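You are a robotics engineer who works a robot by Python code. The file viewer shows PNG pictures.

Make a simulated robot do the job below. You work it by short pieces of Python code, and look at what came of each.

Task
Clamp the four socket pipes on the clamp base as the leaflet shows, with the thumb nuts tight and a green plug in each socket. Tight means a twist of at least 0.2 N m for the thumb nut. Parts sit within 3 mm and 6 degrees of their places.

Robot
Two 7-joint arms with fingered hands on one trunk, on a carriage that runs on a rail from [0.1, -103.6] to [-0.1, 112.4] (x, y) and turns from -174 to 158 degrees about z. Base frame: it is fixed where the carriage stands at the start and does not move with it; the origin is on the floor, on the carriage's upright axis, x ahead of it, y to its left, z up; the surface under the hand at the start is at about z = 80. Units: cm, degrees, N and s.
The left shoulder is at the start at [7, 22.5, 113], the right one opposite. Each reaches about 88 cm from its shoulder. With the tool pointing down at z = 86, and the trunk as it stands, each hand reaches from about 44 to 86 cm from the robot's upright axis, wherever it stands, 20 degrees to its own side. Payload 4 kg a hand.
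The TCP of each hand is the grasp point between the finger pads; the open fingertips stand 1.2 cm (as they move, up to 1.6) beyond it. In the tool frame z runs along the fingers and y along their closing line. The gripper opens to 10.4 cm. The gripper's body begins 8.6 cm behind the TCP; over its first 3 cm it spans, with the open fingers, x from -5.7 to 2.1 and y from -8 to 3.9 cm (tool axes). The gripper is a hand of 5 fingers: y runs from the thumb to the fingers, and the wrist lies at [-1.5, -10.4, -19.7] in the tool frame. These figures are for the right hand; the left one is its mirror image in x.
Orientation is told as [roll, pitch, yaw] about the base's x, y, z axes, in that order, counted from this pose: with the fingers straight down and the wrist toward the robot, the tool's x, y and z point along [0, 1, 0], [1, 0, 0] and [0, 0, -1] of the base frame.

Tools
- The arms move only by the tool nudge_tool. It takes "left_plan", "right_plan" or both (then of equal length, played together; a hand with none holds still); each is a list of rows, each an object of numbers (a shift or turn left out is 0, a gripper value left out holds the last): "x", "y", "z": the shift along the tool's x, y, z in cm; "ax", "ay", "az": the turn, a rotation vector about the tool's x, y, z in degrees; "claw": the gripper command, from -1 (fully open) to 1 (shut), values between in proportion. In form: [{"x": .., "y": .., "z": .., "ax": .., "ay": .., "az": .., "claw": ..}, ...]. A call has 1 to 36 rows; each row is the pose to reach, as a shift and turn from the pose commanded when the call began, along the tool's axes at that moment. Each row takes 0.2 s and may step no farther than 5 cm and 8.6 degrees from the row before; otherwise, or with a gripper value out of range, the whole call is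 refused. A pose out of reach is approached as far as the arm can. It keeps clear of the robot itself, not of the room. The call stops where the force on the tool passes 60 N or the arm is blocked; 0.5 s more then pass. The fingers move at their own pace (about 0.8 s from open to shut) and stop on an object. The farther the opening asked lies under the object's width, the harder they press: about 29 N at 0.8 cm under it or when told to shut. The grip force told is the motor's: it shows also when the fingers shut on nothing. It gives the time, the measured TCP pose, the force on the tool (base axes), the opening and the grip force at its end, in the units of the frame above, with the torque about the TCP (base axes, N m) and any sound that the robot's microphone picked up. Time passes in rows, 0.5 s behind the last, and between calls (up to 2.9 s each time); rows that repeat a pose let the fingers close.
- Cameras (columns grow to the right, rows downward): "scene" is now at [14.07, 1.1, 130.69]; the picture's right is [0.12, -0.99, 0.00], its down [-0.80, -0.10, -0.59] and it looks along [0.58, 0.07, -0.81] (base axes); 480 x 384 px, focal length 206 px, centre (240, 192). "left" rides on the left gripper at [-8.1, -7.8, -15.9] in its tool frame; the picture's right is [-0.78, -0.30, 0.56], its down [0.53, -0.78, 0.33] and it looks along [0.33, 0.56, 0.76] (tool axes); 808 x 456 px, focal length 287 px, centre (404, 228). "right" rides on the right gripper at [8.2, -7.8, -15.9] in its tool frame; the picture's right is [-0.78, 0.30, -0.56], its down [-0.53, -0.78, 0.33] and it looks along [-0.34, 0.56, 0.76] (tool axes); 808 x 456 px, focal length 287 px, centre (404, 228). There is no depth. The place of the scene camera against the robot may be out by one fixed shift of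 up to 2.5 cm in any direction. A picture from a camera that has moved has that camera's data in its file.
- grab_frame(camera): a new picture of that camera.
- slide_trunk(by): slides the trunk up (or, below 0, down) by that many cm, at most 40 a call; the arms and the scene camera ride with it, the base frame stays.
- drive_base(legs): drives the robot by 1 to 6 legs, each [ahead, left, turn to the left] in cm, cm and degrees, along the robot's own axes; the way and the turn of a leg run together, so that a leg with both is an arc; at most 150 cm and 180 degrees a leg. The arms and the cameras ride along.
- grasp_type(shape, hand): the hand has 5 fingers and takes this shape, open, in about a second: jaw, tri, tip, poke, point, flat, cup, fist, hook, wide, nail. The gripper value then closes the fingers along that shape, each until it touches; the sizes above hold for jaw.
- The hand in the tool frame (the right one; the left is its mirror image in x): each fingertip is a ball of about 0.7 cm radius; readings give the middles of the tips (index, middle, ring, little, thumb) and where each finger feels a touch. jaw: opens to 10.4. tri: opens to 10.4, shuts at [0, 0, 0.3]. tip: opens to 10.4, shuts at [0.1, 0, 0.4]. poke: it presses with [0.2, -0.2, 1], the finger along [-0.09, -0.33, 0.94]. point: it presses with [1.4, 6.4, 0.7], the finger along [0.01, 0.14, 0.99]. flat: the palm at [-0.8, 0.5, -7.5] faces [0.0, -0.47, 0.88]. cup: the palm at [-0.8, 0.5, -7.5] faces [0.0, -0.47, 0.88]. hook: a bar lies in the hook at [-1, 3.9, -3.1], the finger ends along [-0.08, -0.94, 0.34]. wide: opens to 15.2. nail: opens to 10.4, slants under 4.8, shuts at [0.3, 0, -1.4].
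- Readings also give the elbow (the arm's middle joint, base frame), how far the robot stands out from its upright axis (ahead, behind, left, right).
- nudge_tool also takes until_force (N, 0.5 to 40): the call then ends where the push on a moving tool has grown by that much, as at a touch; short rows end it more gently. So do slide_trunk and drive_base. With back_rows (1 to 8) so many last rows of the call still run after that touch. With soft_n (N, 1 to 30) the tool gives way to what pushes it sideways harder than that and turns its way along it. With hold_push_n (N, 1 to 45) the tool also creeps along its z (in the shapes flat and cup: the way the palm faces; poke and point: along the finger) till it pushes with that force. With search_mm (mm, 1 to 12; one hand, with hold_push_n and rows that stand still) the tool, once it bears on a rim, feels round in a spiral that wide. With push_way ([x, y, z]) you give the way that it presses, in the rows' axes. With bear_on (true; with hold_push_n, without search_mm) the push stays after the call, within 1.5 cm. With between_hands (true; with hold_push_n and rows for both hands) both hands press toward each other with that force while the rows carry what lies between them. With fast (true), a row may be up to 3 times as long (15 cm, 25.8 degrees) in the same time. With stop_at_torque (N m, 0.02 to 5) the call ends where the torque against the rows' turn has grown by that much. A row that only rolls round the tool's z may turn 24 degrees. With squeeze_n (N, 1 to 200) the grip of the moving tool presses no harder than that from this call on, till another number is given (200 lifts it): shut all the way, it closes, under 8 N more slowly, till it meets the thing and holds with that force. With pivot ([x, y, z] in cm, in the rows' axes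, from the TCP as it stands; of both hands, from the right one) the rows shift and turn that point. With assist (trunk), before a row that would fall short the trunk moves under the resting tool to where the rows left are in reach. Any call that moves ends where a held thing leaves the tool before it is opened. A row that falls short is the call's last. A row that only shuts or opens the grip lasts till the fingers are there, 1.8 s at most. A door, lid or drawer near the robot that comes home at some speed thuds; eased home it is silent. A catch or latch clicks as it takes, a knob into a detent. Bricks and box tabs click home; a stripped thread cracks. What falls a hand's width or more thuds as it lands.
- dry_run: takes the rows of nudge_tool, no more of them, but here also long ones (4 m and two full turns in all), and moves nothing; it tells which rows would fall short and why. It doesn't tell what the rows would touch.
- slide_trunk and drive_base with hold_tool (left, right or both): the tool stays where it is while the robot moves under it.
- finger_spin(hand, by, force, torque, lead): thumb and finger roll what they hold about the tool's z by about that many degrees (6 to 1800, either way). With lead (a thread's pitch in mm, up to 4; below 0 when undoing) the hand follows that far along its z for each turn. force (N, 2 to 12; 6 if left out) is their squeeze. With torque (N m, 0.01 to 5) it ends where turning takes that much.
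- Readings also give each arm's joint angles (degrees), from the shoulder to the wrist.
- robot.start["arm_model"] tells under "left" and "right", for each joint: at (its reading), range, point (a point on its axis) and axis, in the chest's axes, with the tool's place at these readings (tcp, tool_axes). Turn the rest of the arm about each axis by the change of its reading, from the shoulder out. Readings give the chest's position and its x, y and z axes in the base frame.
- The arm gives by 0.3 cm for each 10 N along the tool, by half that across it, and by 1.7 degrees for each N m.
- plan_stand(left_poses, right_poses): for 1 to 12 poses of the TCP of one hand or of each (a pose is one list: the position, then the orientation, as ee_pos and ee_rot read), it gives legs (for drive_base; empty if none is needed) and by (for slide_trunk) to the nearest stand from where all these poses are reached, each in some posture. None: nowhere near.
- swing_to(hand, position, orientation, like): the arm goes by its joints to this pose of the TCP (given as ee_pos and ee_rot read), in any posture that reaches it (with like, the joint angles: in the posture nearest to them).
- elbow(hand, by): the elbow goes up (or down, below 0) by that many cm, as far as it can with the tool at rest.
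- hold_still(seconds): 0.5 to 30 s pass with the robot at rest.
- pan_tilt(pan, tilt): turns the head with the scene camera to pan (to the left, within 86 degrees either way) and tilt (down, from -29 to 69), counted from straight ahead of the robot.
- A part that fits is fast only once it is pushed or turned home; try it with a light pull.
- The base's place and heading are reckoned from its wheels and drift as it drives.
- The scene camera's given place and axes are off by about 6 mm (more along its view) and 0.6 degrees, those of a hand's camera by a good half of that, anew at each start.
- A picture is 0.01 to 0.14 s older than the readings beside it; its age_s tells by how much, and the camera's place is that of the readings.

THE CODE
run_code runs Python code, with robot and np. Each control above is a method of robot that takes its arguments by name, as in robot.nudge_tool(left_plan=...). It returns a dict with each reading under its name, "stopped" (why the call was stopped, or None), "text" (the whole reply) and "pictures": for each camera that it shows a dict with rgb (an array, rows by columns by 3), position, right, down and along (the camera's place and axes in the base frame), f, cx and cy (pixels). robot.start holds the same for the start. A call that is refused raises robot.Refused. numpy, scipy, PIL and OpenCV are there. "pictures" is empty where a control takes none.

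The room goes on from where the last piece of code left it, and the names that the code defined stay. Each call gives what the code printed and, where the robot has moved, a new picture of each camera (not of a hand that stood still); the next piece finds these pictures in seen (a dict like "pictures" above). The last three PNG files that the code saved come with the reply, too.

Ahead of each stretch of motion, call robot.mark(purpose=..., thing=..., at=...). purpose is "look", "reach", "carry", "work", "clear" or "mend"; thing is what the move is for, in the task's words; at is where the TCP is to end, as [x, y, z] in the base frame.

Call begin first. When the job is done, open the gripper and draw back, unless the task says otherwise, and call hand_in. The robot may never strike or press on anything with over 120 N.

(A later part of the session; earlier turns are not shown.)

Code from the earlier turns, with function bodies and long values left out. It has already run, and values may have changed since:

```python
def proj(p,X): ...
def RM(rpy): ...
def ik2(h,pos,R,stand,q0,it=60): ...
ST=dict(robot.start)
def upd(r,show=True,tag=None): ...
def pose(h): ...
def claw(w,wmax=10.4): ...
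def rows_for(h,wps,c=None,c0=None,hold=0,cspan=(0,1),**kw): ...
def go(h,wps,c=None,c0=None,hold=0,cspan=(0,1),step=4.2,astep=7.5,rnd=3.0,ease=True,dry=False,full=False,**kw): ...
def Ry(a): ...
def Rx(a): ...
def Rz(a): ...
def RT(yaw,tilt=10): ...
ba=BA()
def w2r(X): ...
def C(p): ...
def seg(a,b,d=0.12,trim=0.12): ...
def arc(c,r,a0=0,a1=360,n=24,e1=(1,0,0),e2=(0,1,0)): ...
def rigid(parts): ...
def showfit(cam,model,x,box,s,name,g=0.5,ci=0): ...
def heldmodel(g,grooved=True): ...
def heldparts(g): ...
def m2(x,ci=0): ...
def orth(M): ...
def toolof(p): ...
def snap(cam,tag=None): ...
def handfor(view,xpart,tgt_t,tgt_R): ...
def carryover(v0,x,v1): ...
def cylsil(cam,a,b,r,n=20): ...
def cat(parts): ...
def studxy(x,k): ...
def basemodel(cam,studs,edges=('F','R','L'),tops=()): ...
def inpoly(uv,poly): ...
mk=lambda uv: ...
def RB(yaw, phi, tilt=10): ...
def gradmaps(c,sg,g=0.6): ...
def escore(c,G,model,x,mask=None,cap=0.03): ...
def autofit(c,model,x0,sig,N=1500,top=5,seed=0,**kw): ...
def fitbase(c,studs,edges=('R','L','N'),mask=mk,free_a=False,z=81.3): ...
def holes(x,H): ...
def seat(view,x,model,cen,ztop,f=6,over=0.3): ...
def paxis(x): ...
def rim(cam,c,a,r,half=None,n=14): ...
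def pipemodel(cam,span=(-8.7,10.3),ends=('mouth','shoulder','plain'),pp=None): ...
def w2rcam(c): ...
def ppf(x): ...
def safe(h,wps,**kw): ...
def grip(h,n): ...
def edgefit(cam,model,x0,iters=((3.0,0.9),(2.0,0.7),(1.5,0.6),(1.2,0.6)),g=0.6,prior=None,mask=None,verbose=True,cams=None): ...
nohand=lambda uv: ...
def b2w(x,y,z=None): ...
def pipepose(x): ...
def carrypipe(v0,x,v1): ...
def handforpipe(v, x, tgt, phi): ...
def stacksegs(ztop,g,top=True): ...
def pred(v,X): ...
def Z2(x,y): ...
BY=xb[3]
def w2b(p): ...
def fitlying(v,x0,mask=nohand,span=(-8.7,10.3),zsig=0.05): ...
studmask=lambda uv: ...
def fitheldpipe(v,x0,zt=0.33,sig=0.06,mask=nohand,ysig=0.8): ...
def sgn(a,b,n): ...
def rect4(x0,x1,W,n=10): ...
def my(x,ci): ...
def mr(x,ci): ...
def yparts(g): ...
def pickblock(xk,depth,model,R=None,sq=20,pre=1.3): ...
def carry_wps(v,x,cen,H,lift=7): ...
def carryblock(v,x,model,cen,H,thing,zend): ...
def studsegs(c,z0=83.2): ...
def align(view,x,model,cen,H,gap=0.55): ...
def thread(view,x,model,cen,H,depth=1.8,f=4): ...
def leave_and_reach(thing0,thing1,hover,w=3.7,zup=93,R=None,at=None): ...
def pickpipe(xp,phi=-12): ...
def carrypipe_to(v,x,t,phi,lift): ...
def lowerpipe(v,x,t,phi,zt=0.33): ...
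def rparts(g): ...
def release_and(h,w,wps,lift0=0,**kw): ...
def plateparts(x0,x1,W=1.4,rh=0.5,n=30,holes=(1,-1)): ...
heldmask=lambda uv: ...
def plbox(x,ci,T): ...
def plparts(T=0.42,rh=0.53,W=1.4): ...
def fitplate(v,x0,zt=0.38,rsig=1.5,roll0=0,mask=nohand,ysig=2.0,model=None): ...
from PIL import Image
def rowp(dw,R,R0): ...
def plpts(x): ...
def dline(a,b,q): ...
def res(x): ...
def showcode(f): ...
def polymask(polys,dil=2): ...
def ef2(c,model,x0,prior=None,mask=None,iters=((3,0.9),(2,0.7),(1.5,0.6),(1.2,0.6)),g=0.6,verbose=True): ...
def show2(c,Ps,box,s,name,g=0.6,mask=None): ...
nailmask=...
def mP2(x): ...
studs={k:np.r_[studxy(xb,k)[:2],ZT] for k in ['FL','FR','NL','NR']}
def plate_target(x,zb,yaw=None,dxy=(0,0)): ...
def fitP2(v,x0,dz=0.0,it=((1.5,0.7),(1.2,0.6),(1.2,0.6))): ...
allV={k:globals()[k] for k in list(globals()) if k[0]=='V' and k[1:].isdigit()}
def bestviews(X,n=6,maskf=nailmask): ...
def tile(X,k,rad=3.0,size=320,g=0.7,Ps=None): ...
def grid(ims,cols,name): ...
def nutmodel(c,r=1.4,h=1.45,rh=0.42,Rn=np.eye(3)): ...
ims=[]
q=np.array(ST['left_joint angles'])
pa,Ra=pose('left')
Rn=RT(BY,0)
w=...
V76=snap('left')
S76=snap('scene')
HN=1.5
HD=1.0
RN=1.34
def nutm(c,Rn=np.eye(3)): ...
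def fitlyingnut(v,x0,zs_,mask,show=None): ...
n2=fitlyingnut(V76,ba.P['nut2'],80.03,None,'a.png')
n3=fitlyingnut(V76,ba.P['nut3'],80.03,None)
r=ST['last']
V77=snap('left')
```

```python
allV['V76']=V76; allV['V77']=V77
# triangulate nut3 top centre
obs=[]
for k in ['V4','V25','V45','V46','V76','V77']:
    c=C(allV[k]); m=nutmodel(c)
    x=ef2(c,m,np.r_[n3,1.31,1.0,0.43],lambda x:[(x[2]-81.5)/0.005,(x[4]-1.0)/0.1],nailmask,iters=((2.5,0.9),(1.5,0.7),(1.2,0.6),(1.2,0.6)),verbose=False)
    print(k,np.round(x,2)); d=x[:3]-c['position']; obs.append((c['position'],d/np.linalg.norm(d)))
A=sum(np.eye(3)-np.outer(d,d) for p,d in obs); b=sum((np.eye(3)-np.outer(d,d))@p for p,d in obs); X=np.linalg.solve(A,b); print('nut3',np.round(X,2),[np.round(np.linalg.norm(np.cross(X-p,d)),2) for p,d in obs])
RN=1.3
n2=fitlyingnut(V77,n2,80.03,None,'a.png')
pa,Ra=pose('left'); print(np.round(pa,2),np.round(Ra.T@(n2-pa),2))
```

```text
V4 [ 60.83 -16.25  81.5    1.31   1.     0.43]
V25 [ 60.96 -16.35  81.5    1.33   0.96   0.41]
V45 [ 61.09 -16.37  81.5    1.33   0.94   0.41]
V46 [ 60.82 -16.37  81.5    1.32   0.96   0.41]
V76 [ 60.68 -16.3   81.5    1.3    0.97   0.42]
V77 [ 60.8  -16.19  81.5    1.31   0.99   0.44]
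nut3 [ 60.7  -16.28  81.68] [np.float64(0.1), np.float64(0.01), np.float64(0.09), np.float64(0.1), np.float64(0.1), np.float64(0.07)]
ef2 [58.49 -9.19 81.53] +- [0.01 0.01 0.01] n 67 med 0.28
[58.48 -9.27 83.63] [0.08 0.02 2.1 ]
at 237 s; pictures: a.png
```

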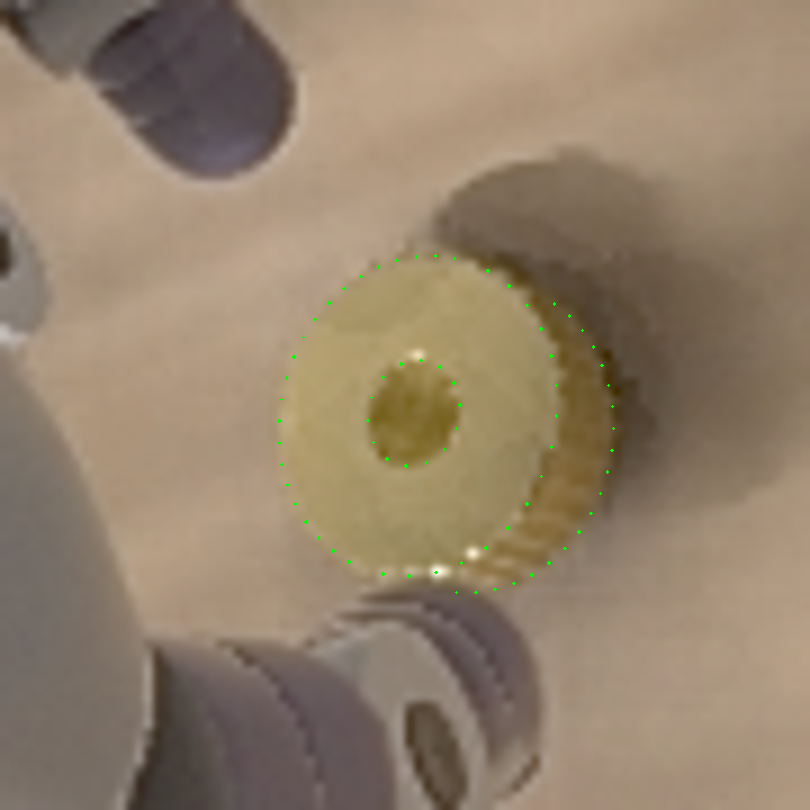

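```python
HN=1.6; RN=1.3
n2=fitlyingnut(V77,n2,80.03,None)
def takenut(n,Rn,sq=9):
    tg=np.r_[n[:2],n[2]-0.5+0.33]-Rn@np.array([-0.03,-0.08,0])
    go('left',[(tg,Rn)],step=0.8)
    r=robot.nudge_tool(left_plan=[{'claw':1.0}],squeeze_n=sq); upd(r,False)
    print(r['left_ee_pos'],r['left_wrist_force'],r['left_fingertips'],r.get('left_touch'),r['left_width'],r['left_grip_force'])
takenut(n2,Rn)
V78=snap('left')
show2(C(V78),[],(350,200,470,340),9,'b.png')
```

```text
ef2 [58.45 -9.24 81.63] +- [0.01 0.01 0.01] n 68 med 0.26
t 238.3 stopped None | pos [58.6, -9.32, 81.34] rot [0.1, 0.3, 8.5] F [-0.1, 0.2, 0.4] T [-0.02, 0.01, 0.02] w 4.38 g 0.1 q [90.0, 30.5, -110.8, 102.4, 49.5, -82.1, 113.3]
   > left joints allow a turn about the tool's z of: [70.0, -90.0]
[58.63, -9.31, 81.35] [0.1, 0.1, 0.3] [[-0.04, 1.79, 0.47], [0.9, -0.4, -5.18], [2.55, -0.63, -6.02], [3.58, -0.71, -6.61], [-0.06, -1.95, 0.21]] [[0.06, 1.38, 0.42], None, None, None, [-0.14, -1.31, 0.33]] 2.2 8.3
at 240 s; pictures: scene, left, b.png
```

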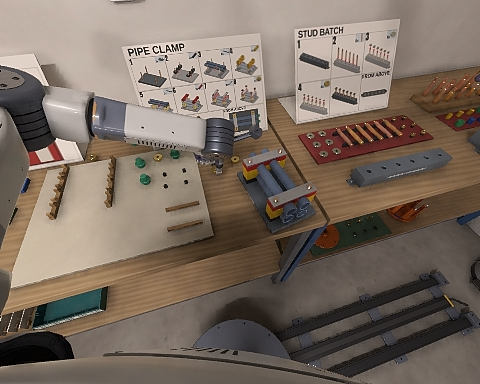

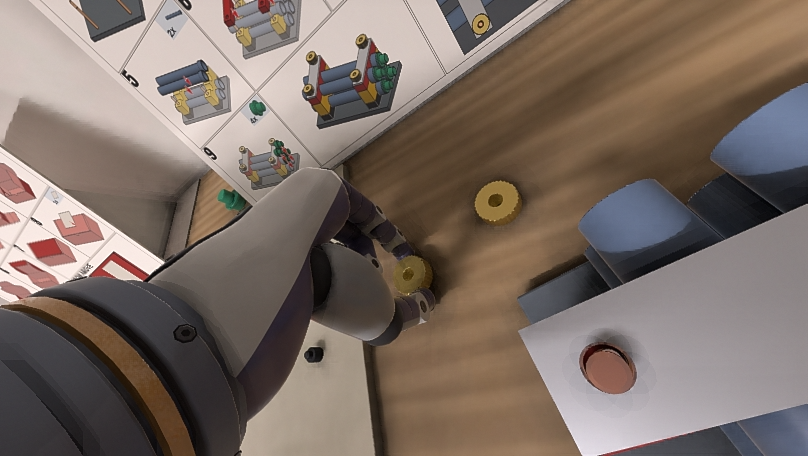

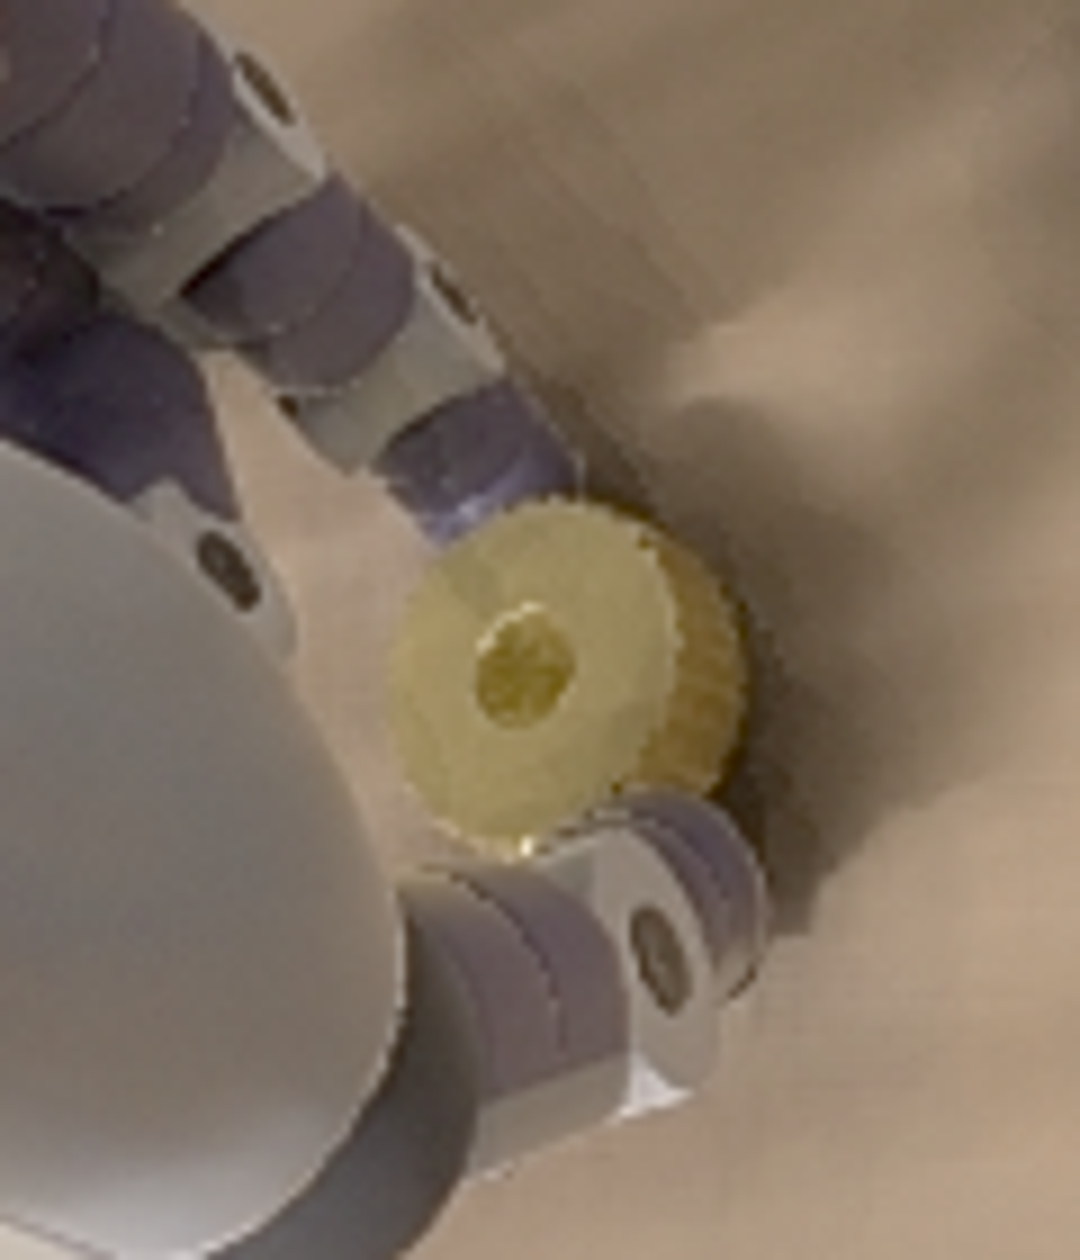

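```python
tipmask=polymask([[(0,298),(150,280),(237,213),(295,168),(337,166),(352,180),(380,205),(405,236),(415,250),(414,255),(405,257),(397,261),(389,252),(374,240),(383,270),(380,276),(394,298),(408,296),(414,291),(424,287),(433,292),(436,304),(428,322),(402,332),(395,343),(372,348),(310,325),(290,375),(247,420),(240,456),(0,456)]],1)
def fitheldnut(v,x0,zt,name=None,mask=tipmask):
    c=C(v); p_,R_=toolof(v)
    def m(x):
        return nutm(c,Ry(x[4])@Rx(x[3]))(x[:3])
    x=ef2(c,m,x0,lambda x:[((R_.T@(x[:3]-p_))[2]-zt)/0.03,x[3]/15,x[4]/15],mask,iters=((3,0.9),(2,0.7),(1.5,0.6),(1.2,0.6)))
    print('  in tool',np.round(R_.T@(x[:3]-p_),2))
    return x,m
pa,Ra=pose('left'); zt=pa[2]-81.63; print('zt',zt)
xn,m=fitheldnut(V78,np.r_[n2,0,0],zt)
nt=Ra.T@(xn[:3]-pa)
def overstud(k,gap,nt,Rn):
    return studs[k]+[0,0,gap+HN]-Rn@nt
tg=overstud('FL',1.7,nt,Rn); print(tg)
robot.mark(purpose='carry',thing='thumb nut',at=[float(a) for a in overstud('FL',0,nt,Rn)])
w=[(pa+[0,0,7.0],Rn),(np.r_[pa[:2]*0.7+tg[:2]*0.3,93.3],Rn),(tg,Rn)]
go('left',w,step=2.8,rnd=2.5,hold=1)
r=ST['last']; print(r['left_fingertips'],r['left_width'])
V79=snap('left'); pa,Ra=pose('left')
xn,m=fitheldnut(V79,np.r_[pa+Ra@nt,xn[3:]],zt)
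show2(C(V79),[m(xn)[0],np.concatenate([arc(studs[k],0.39)[0] for k in studs])],(370,220,490,340),10,'a.png')
```

```text
zt -0.17863557879071834
ef2 [58.7  -9.33 81.62 -0.06  2.32] +- [0.01 0.02 0.03 0.76 1.28] n 49 med 0.22
  in tool [ 0.    0.11 -0.17]
[ 51.28160768 -18.03159534  92.85100185]
t 242.3 stopped None | pos [51.3, -17.8, 92.75] rot [0.0, 0.1, 8.7] F [-0.3, 0.6, -0.5] T [0.05, 0.0, -0.01] w 2.17 g 3.8 q [98.1, 17.1, -100.4, 103.2, 63.0, -97.7, 117.1]
   > left_touch: [[-0.05, 1.31, 0.34], -, -, -, [-0.08, -1.38, 0.34]]
   > left joints allow a turn about the tool's z of: [260.0, -80.0]
[[-0.04, 1.79, 0.47], [0.93, -0.27, -5.63], [2.49, -0.44, -6.43], [3.57, -0.73, -6.86], [0.0, -1.91, 0.35]] 2.17
ef2 [ 51.37 -17.75  92.85  -2.9    1.81] +- [0.02 0.02 0.03 0.79 1.  ] n 47 med 0.23
  in tool [ 0.02  0.08 -0.16]
at 242 s; pictures: scene, left, a.png
```

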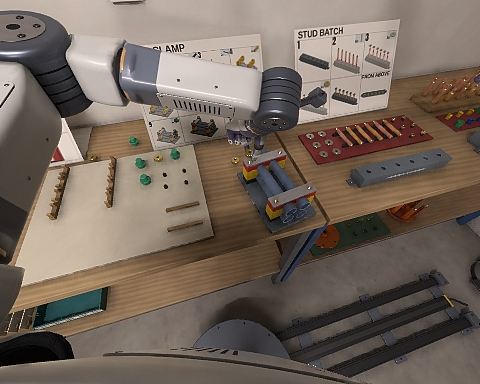

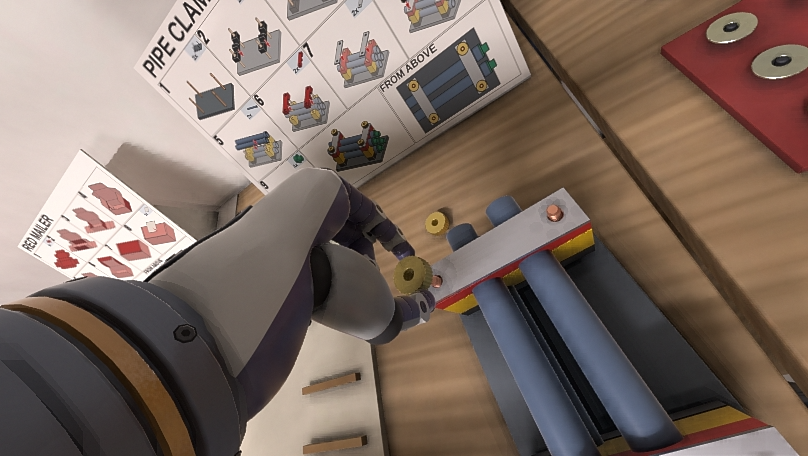

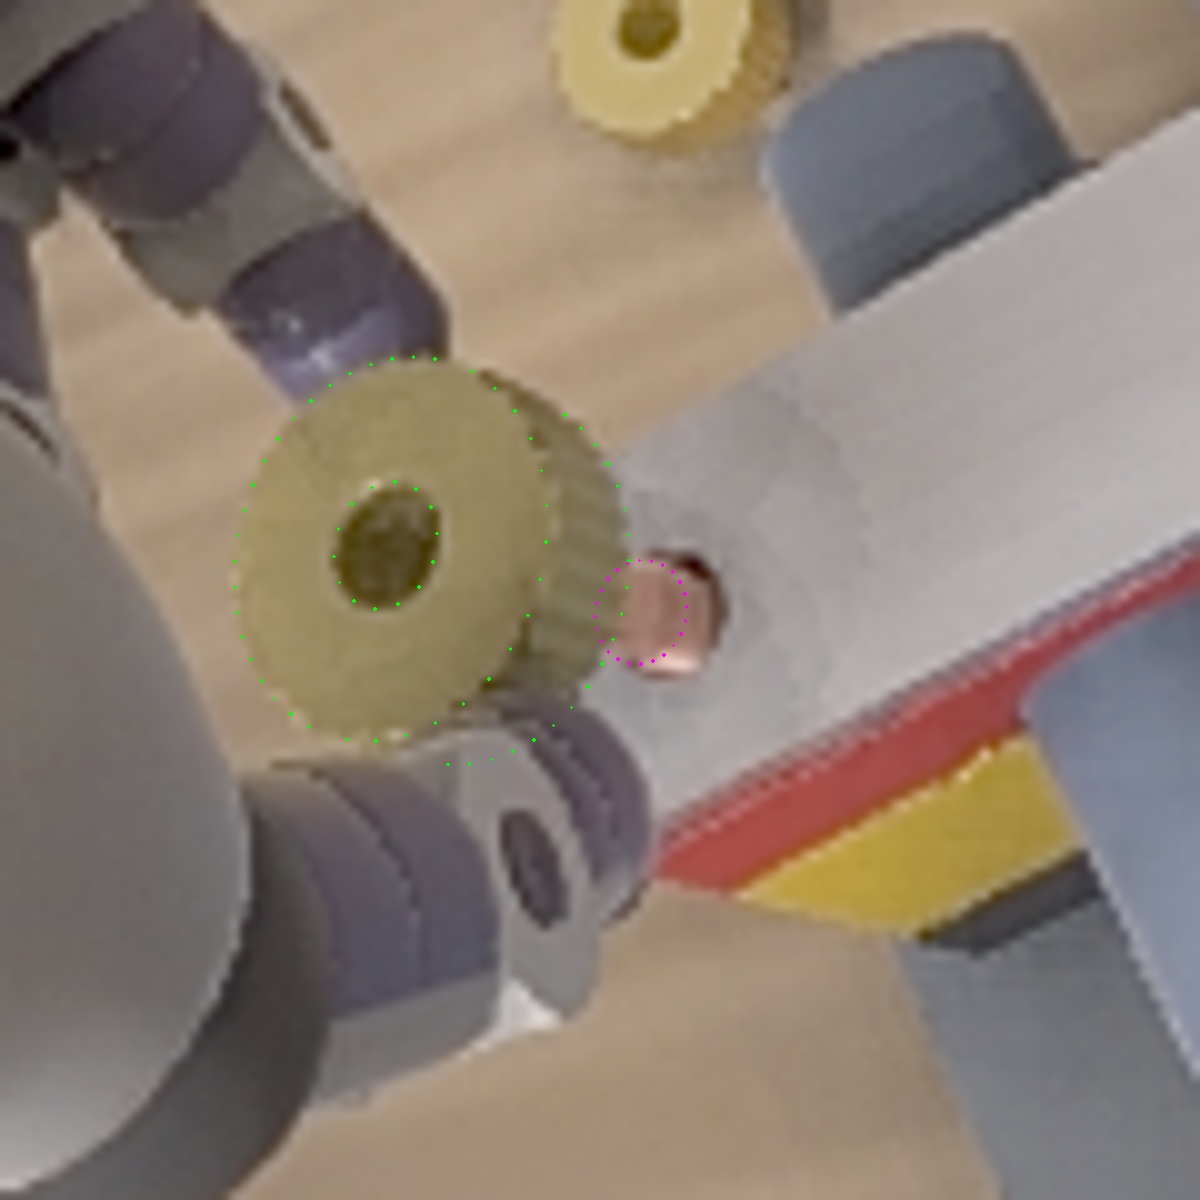

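```python
allV['V78']=V78; allV['V79']=V79
ims=[]
for k,sk in [('V76','FL'),('V77','FL'),('V78','FL'),('V79','FL'),('V79','FR'),('V75','NR'),('V66','FL'),('V70','FL'),('V72','NL'),('V71','NL')]:
    ims.append(tile(studs[sk]-[0,0,0.2],k,rad=1.3,size=380,Ps=[arc(studs[sk],0.33)[0],arc(studs[sk]-[0,0,0.66],0.5)[0]]))
grid(ims,5,'a.png')
```

```text
at 242 s; pictures: a.png
```

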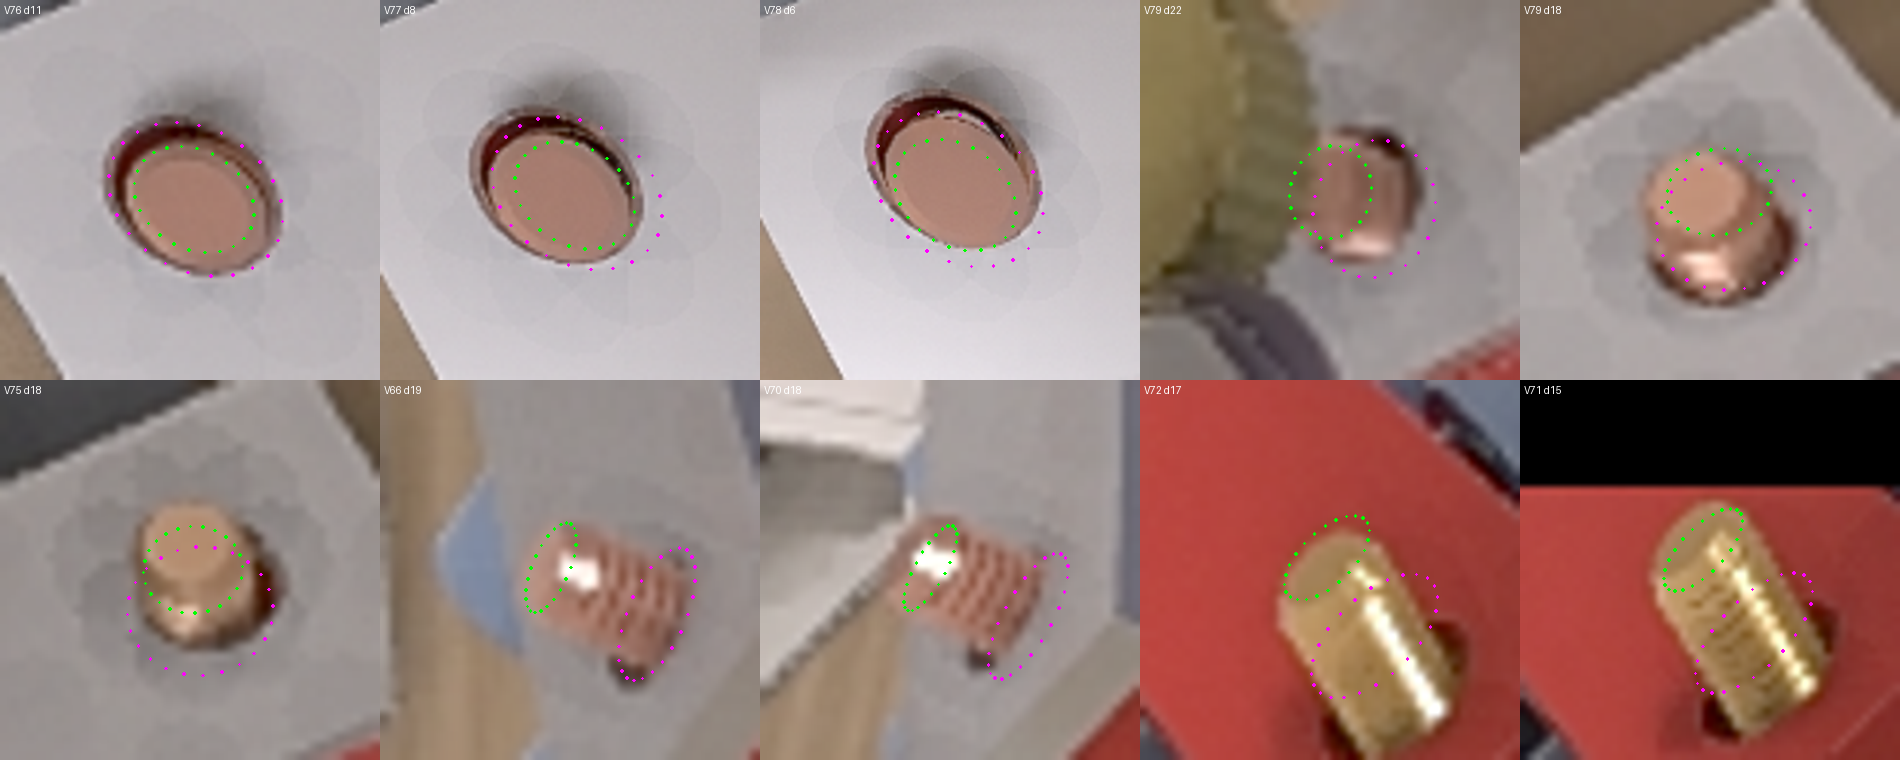

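```python
pa,Ra=pose('left'); print(np.round(pa,2))
d=np.array([0.04,-0.19])
rows=[rowp([d[0]*f,d[1]*f,-z],Ra,Ra) for f,z in [(0.6,0.4),(1,0.9),(1,1.2),(1,1.4),(1,1.6),(1,1.8),(1,2.0)]]
r=robot.nudge_tool(left_plan=rows,until_force=3.0); upd(r,False)
print(r['stopped'],r['left_ee_pos'],r['left_ee_rot'],r['left_wrist_force'],r['left_ft_torque'],r.get('left_touch'),r['left_width'],r['left_grip_force'])
V80=snap('left'); pa,Ra=pose('left')
xn,m=fitheldnut(V80,np.r_[pa+Ra@nt,xn[3:]],zt)
show2(C(V80),[m(xn)[0],np.concatenate([arc(studs[k],0.33)[0] for k in studs])],(370,180,590,340),7,'a.png')
```

```text
[ 51.29 -17.79  92.7 ]
None [51.39, -18.16, 90.87] [0.0, 0.1, 8.6] [1.7, 1.0, 1.9] [-0.02, -0.04, 0.0] [[0.04, 1.43, 0.36], None, None, None, [0.01, -1.36, 0.33]] 2.15 5.5
ef2 [ 51.5  -18.04  91.11   0.11  -0.74] +- [0.01 0.02 0.02 0.87 1.34] n 47 med 0.23
  in tool [ 0.06  0.09 -0.18]
at 244 s; pictures: scene, left, a.png
```

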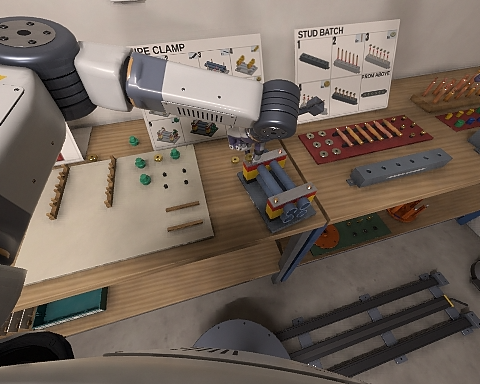

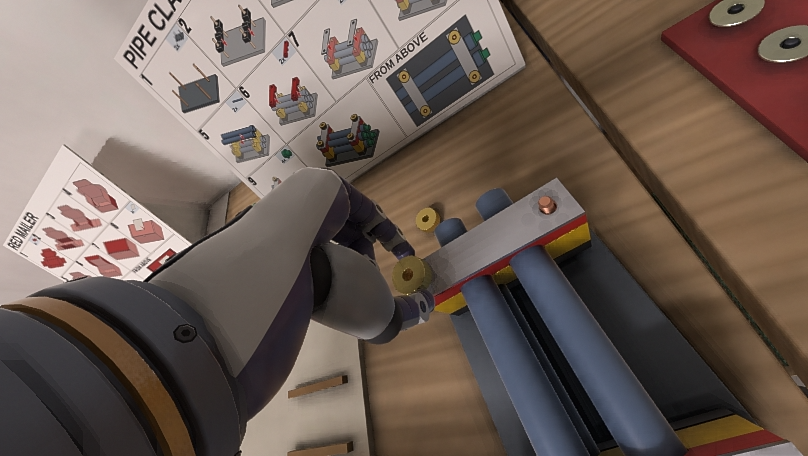

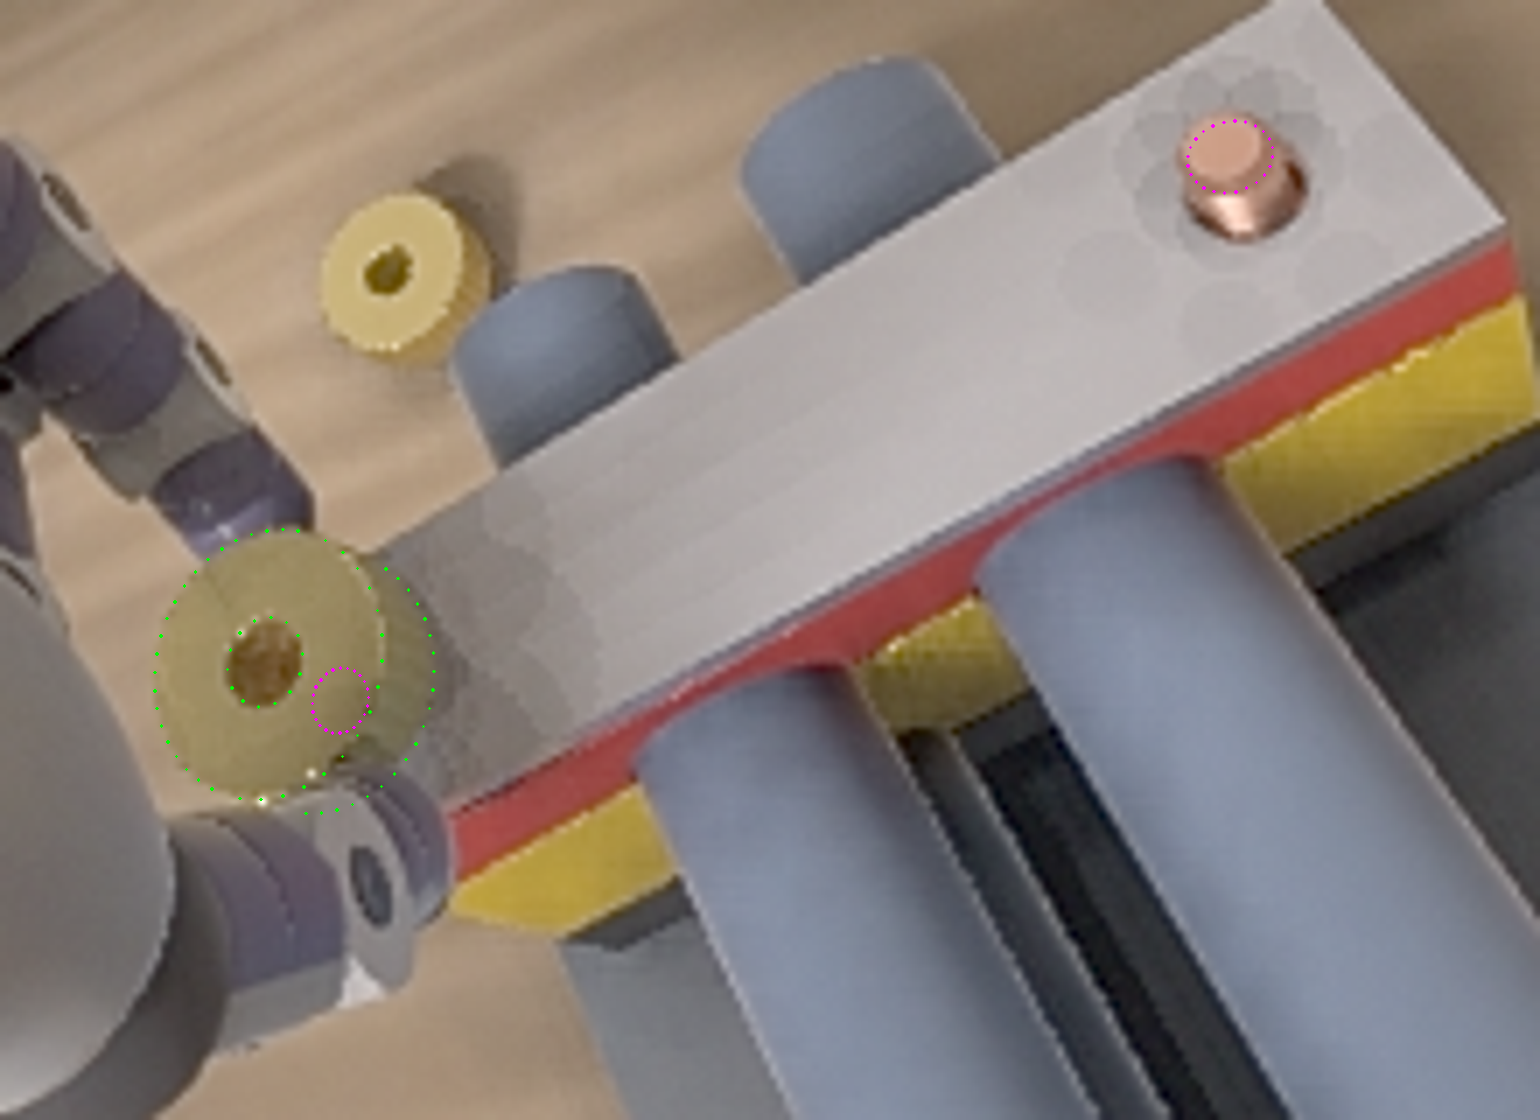

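```python
robot.mark(purpose='work',thing='thumb nut',at=[51.4,-18.0,90.45])
r=robot.finger_spin(hand='left',by=360,lead=1.25,torque=0.3,force=6); upd(r,False)
print('\n'.join(l for l in r['text'].split('\n') if not l.startswith(('right','trunk','robot x','stands','chest','head'))))
V81=snap('left'); pa,Ra=pose('left')
show2(C(V81),[np.concatenate([arc(studs[k],0.33)[0] for k in studs]),arc(np.r_[studs['FL'][:2],91.1],1.3)[0]],(370,180,590,340),7,'a.png')
```

```text
clock: 268.6
left_ee_pos: [51.46, -18.13, 90.74]
left_ee_rot: [0.0, 0.2, 8.6]
left_wrist_force: [0.7, 0.2, -0.3]
left_ft_torque: [0.01, 0.0, 0.01]
left_width: 2.79
left_grip_force: 0.0
left_shape: tip
left_fingertips: [[0.0, 2.37, 0.44], [0.86, -0.28, -4.84], [2.48, -0.55, -5.65], [3.69, -0.84, -6.23], [-0.09, -2.41, 0.25]]
left_joint angles: [97.0, 16.5, -102.5, 102.6, 61.8, -95.7, 118.2]
left_elbow: [48.42, 12.21, 116.65]
fingers rolled: 359.0
strokes: 12
at 269 s; pictures: scene, left, a.png
```

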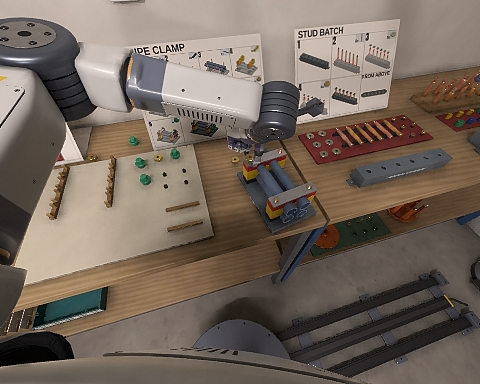

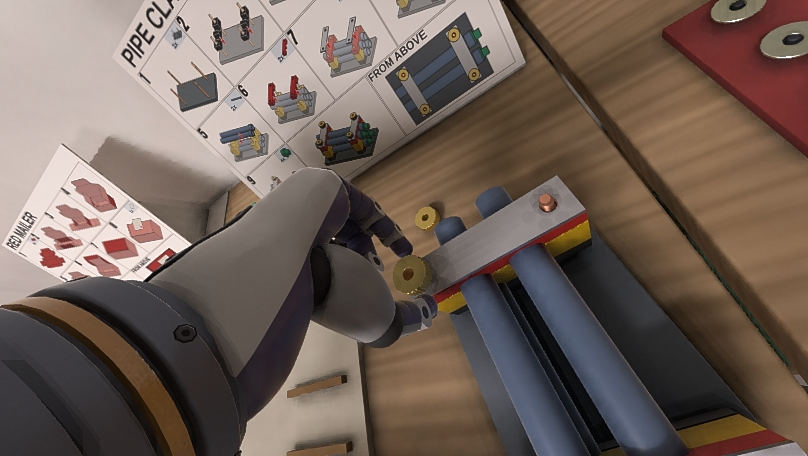

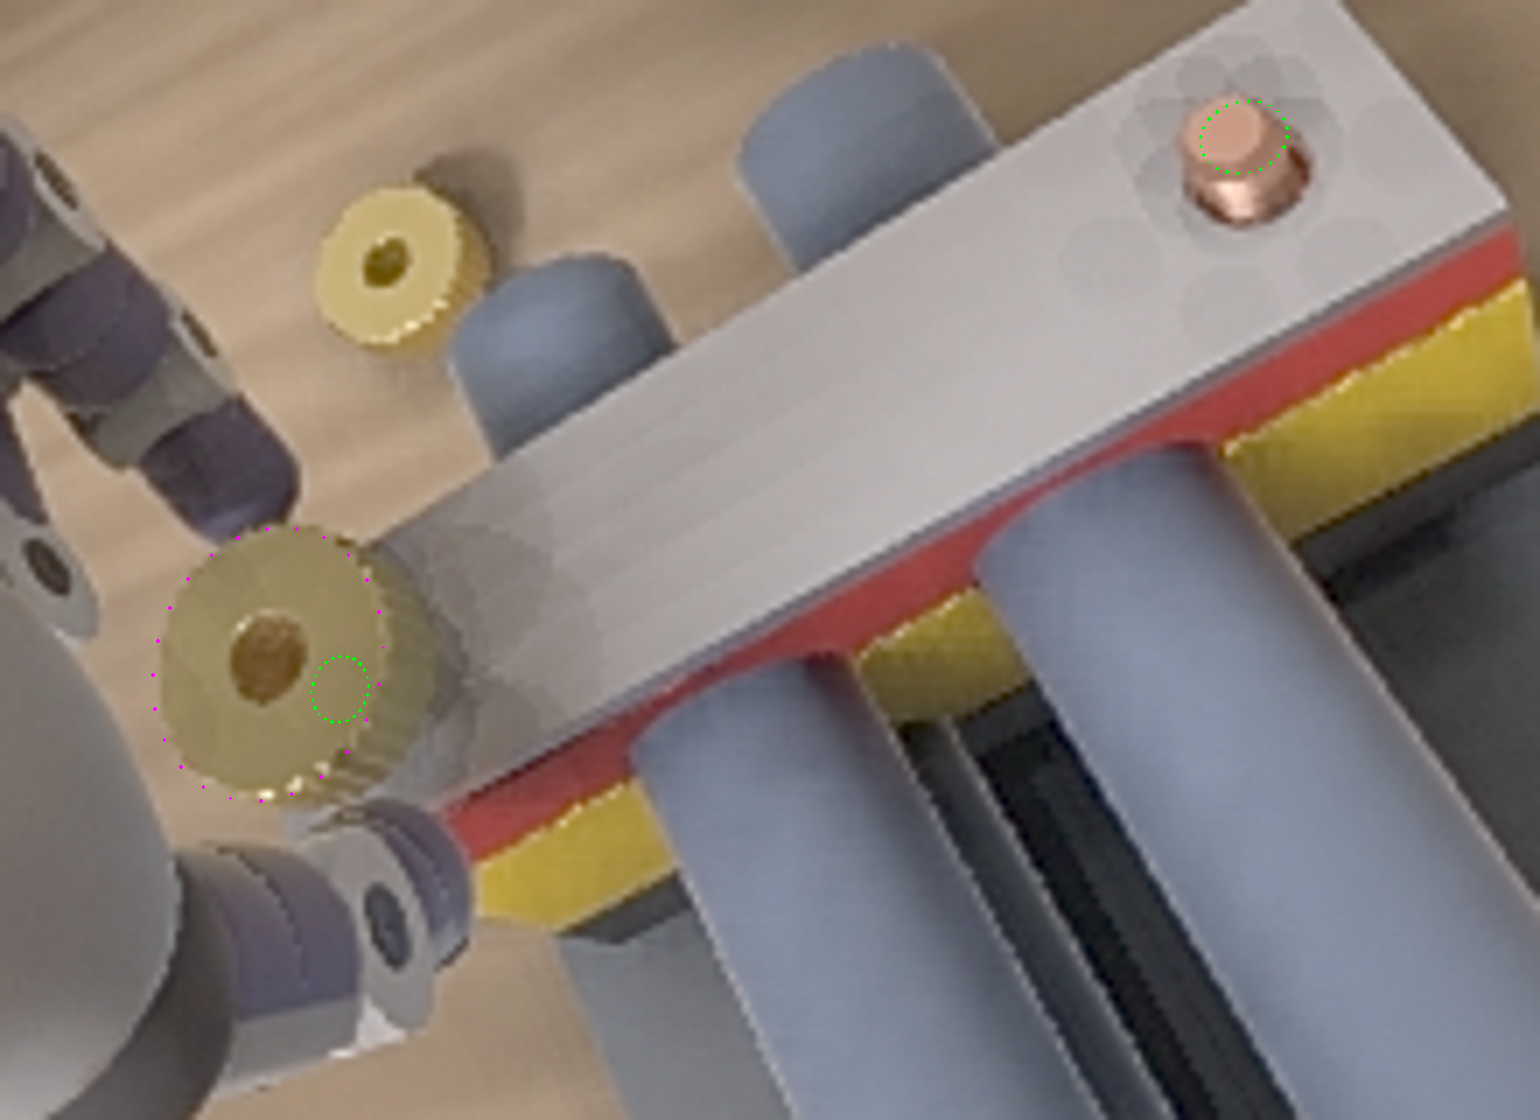

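```python
def spin(by,**kw):
    r=robot.finger_spin(hand='left',by=by,**kw); upd(r,False)
    print('\n'.join(l for l in r['text'].split('\n') if not l.startswith(('right','trunk','robot x','stands','chest','head','left_shape','left_elbow','left_joint'))))
    return r
r=spin(1500,lead=1.25,torque=0.3,force=6)
V82=snap('left'); pa,Ra=pose('left')
show2(C(V82),[np.concatenate([arc(studs[k],0.33)[0] for k in studs]),arc(np.r_[studs['FL'][:2],90.66],1.3)[0]],(370,180,590,340),7,'a.png')
```

```text
clock: 330.1
left_ee_pos: [51.4, -18.01, 90.67]
left_ee_rot: [0.0, 0.1, 8.6]
left_wrist_force: [0.5, 0.2, 0.0]
left_mean force: [0.88, -0.41, 0.04]
left_ft_torque: [0.01, -0.01, -0.01]
left_width: 2.56
left_grip_force: 0.1
left_fingertips: [[-0.86, 2.15, 0.42], [0.87, -0.26, -5.02], [2.51, -0.71, -5.8], [3.66, -0.7, -6.48], [1.06, -2.07, 0.3]]
fingers rolled: 1074.0
strokes: 30
at 330 s; pictures: scene, a.png
```

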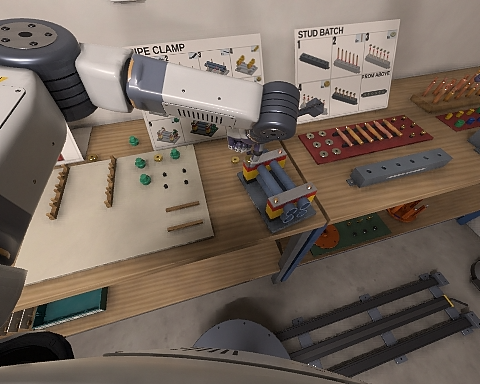

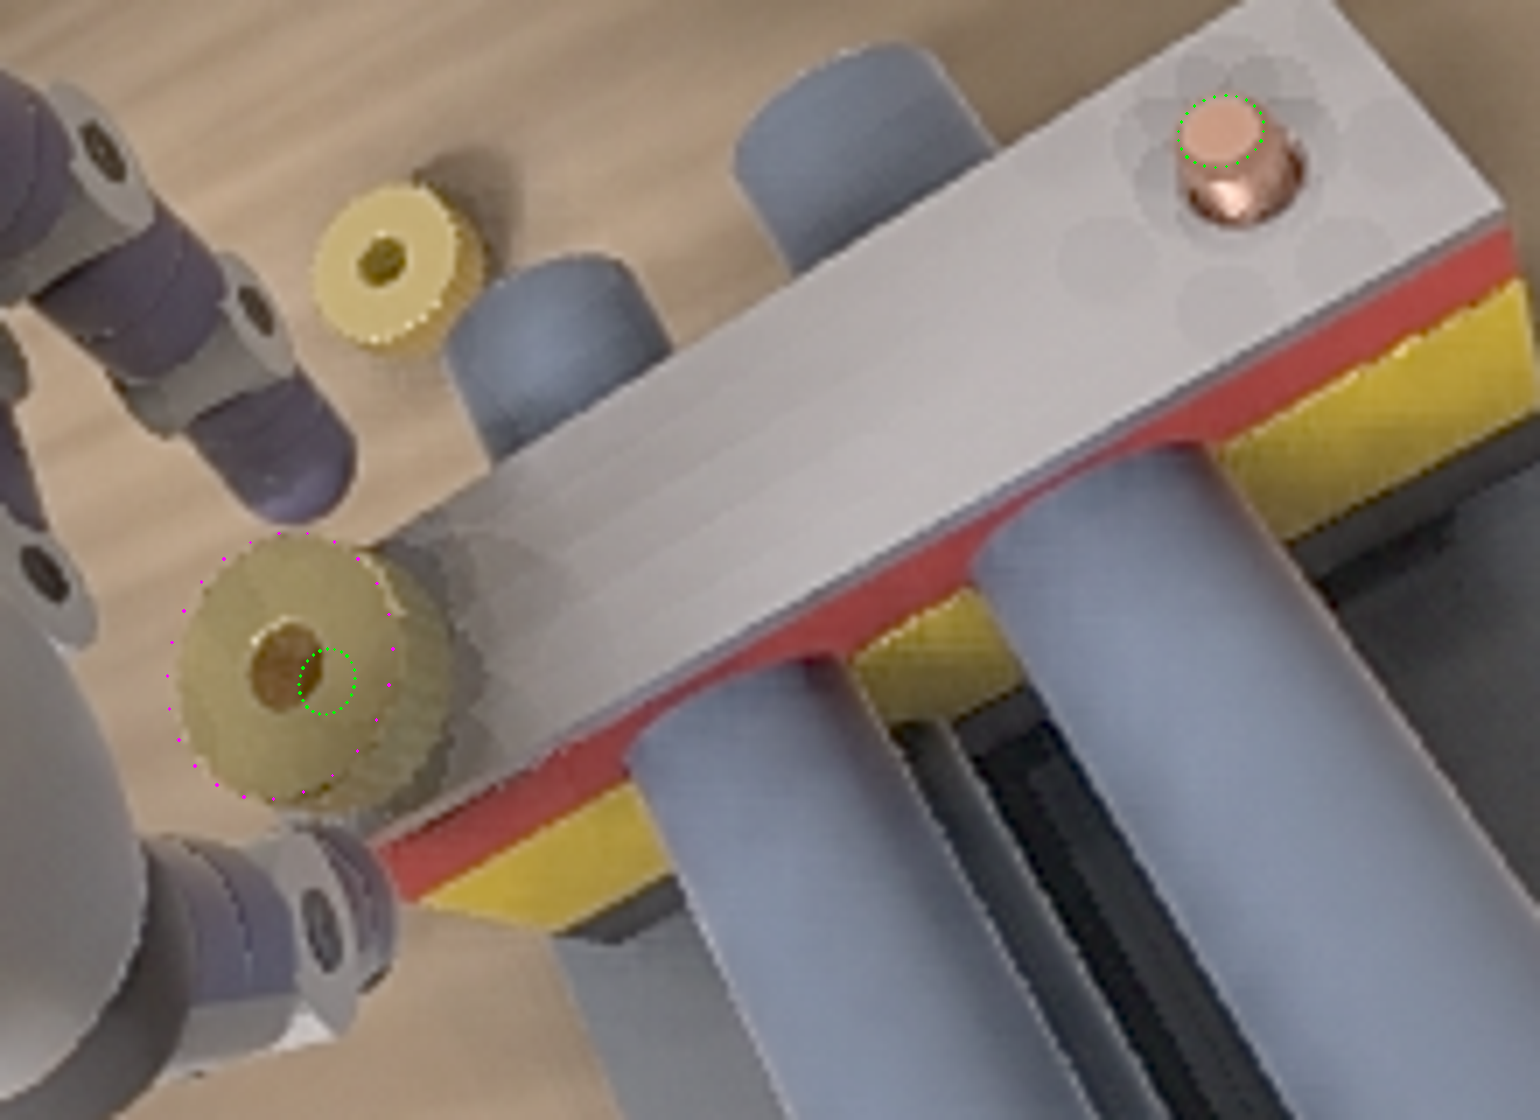

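```python
print(r['stopped'], [k for k in r if not k.startswith(('left_','right_'))])
r=spin(720,lead=1.25,torque=0.3,force=6)
V83=snap('left'); pa,Ra=pose('left')
show2(C(V83),[np.concatenate([arc(studs[k],0.33)[0] for k in studs]),arc(np.r_[studs['FL'][:2],90.66],1.3)[0]],(370,180,590,340),7,'a.png')
```

```text
None ['stopped', 'text', 'clock', 'trunk travel left (down, up)', 'robot x, y, heading', 'stands out', 'chest position', 'chest axes', 'head pan, tilt', 'fingers rolled', 'strokes', 'pictures']
clock: 381.0
left_ee_pos: [51.19, -17.76, 91.5]
left_ee_rot: [0.6, 0.4, -73.5]
left_wrist_force: [-1.7, -1.2, 1.2]
left_mean force: [-1.78, -0.32, 0.5]
left_ft_torque: [0.0, -0.01, 0.01]
left_width: 0.0
left_grip_force: 1.5
left_fingertips: [[-0.26, 0.2, 0.2], [0.84, -0.25, -4.89], [2.38, -0.73, -5.58], [3.56, -0.81, -6.19], [0.75, 0.43, 0.05]]
fingers rolled: 581.0
strokes: 14
stopped: the grip shut on nothing
at 381 s; pictures: scene, left, a.png
```

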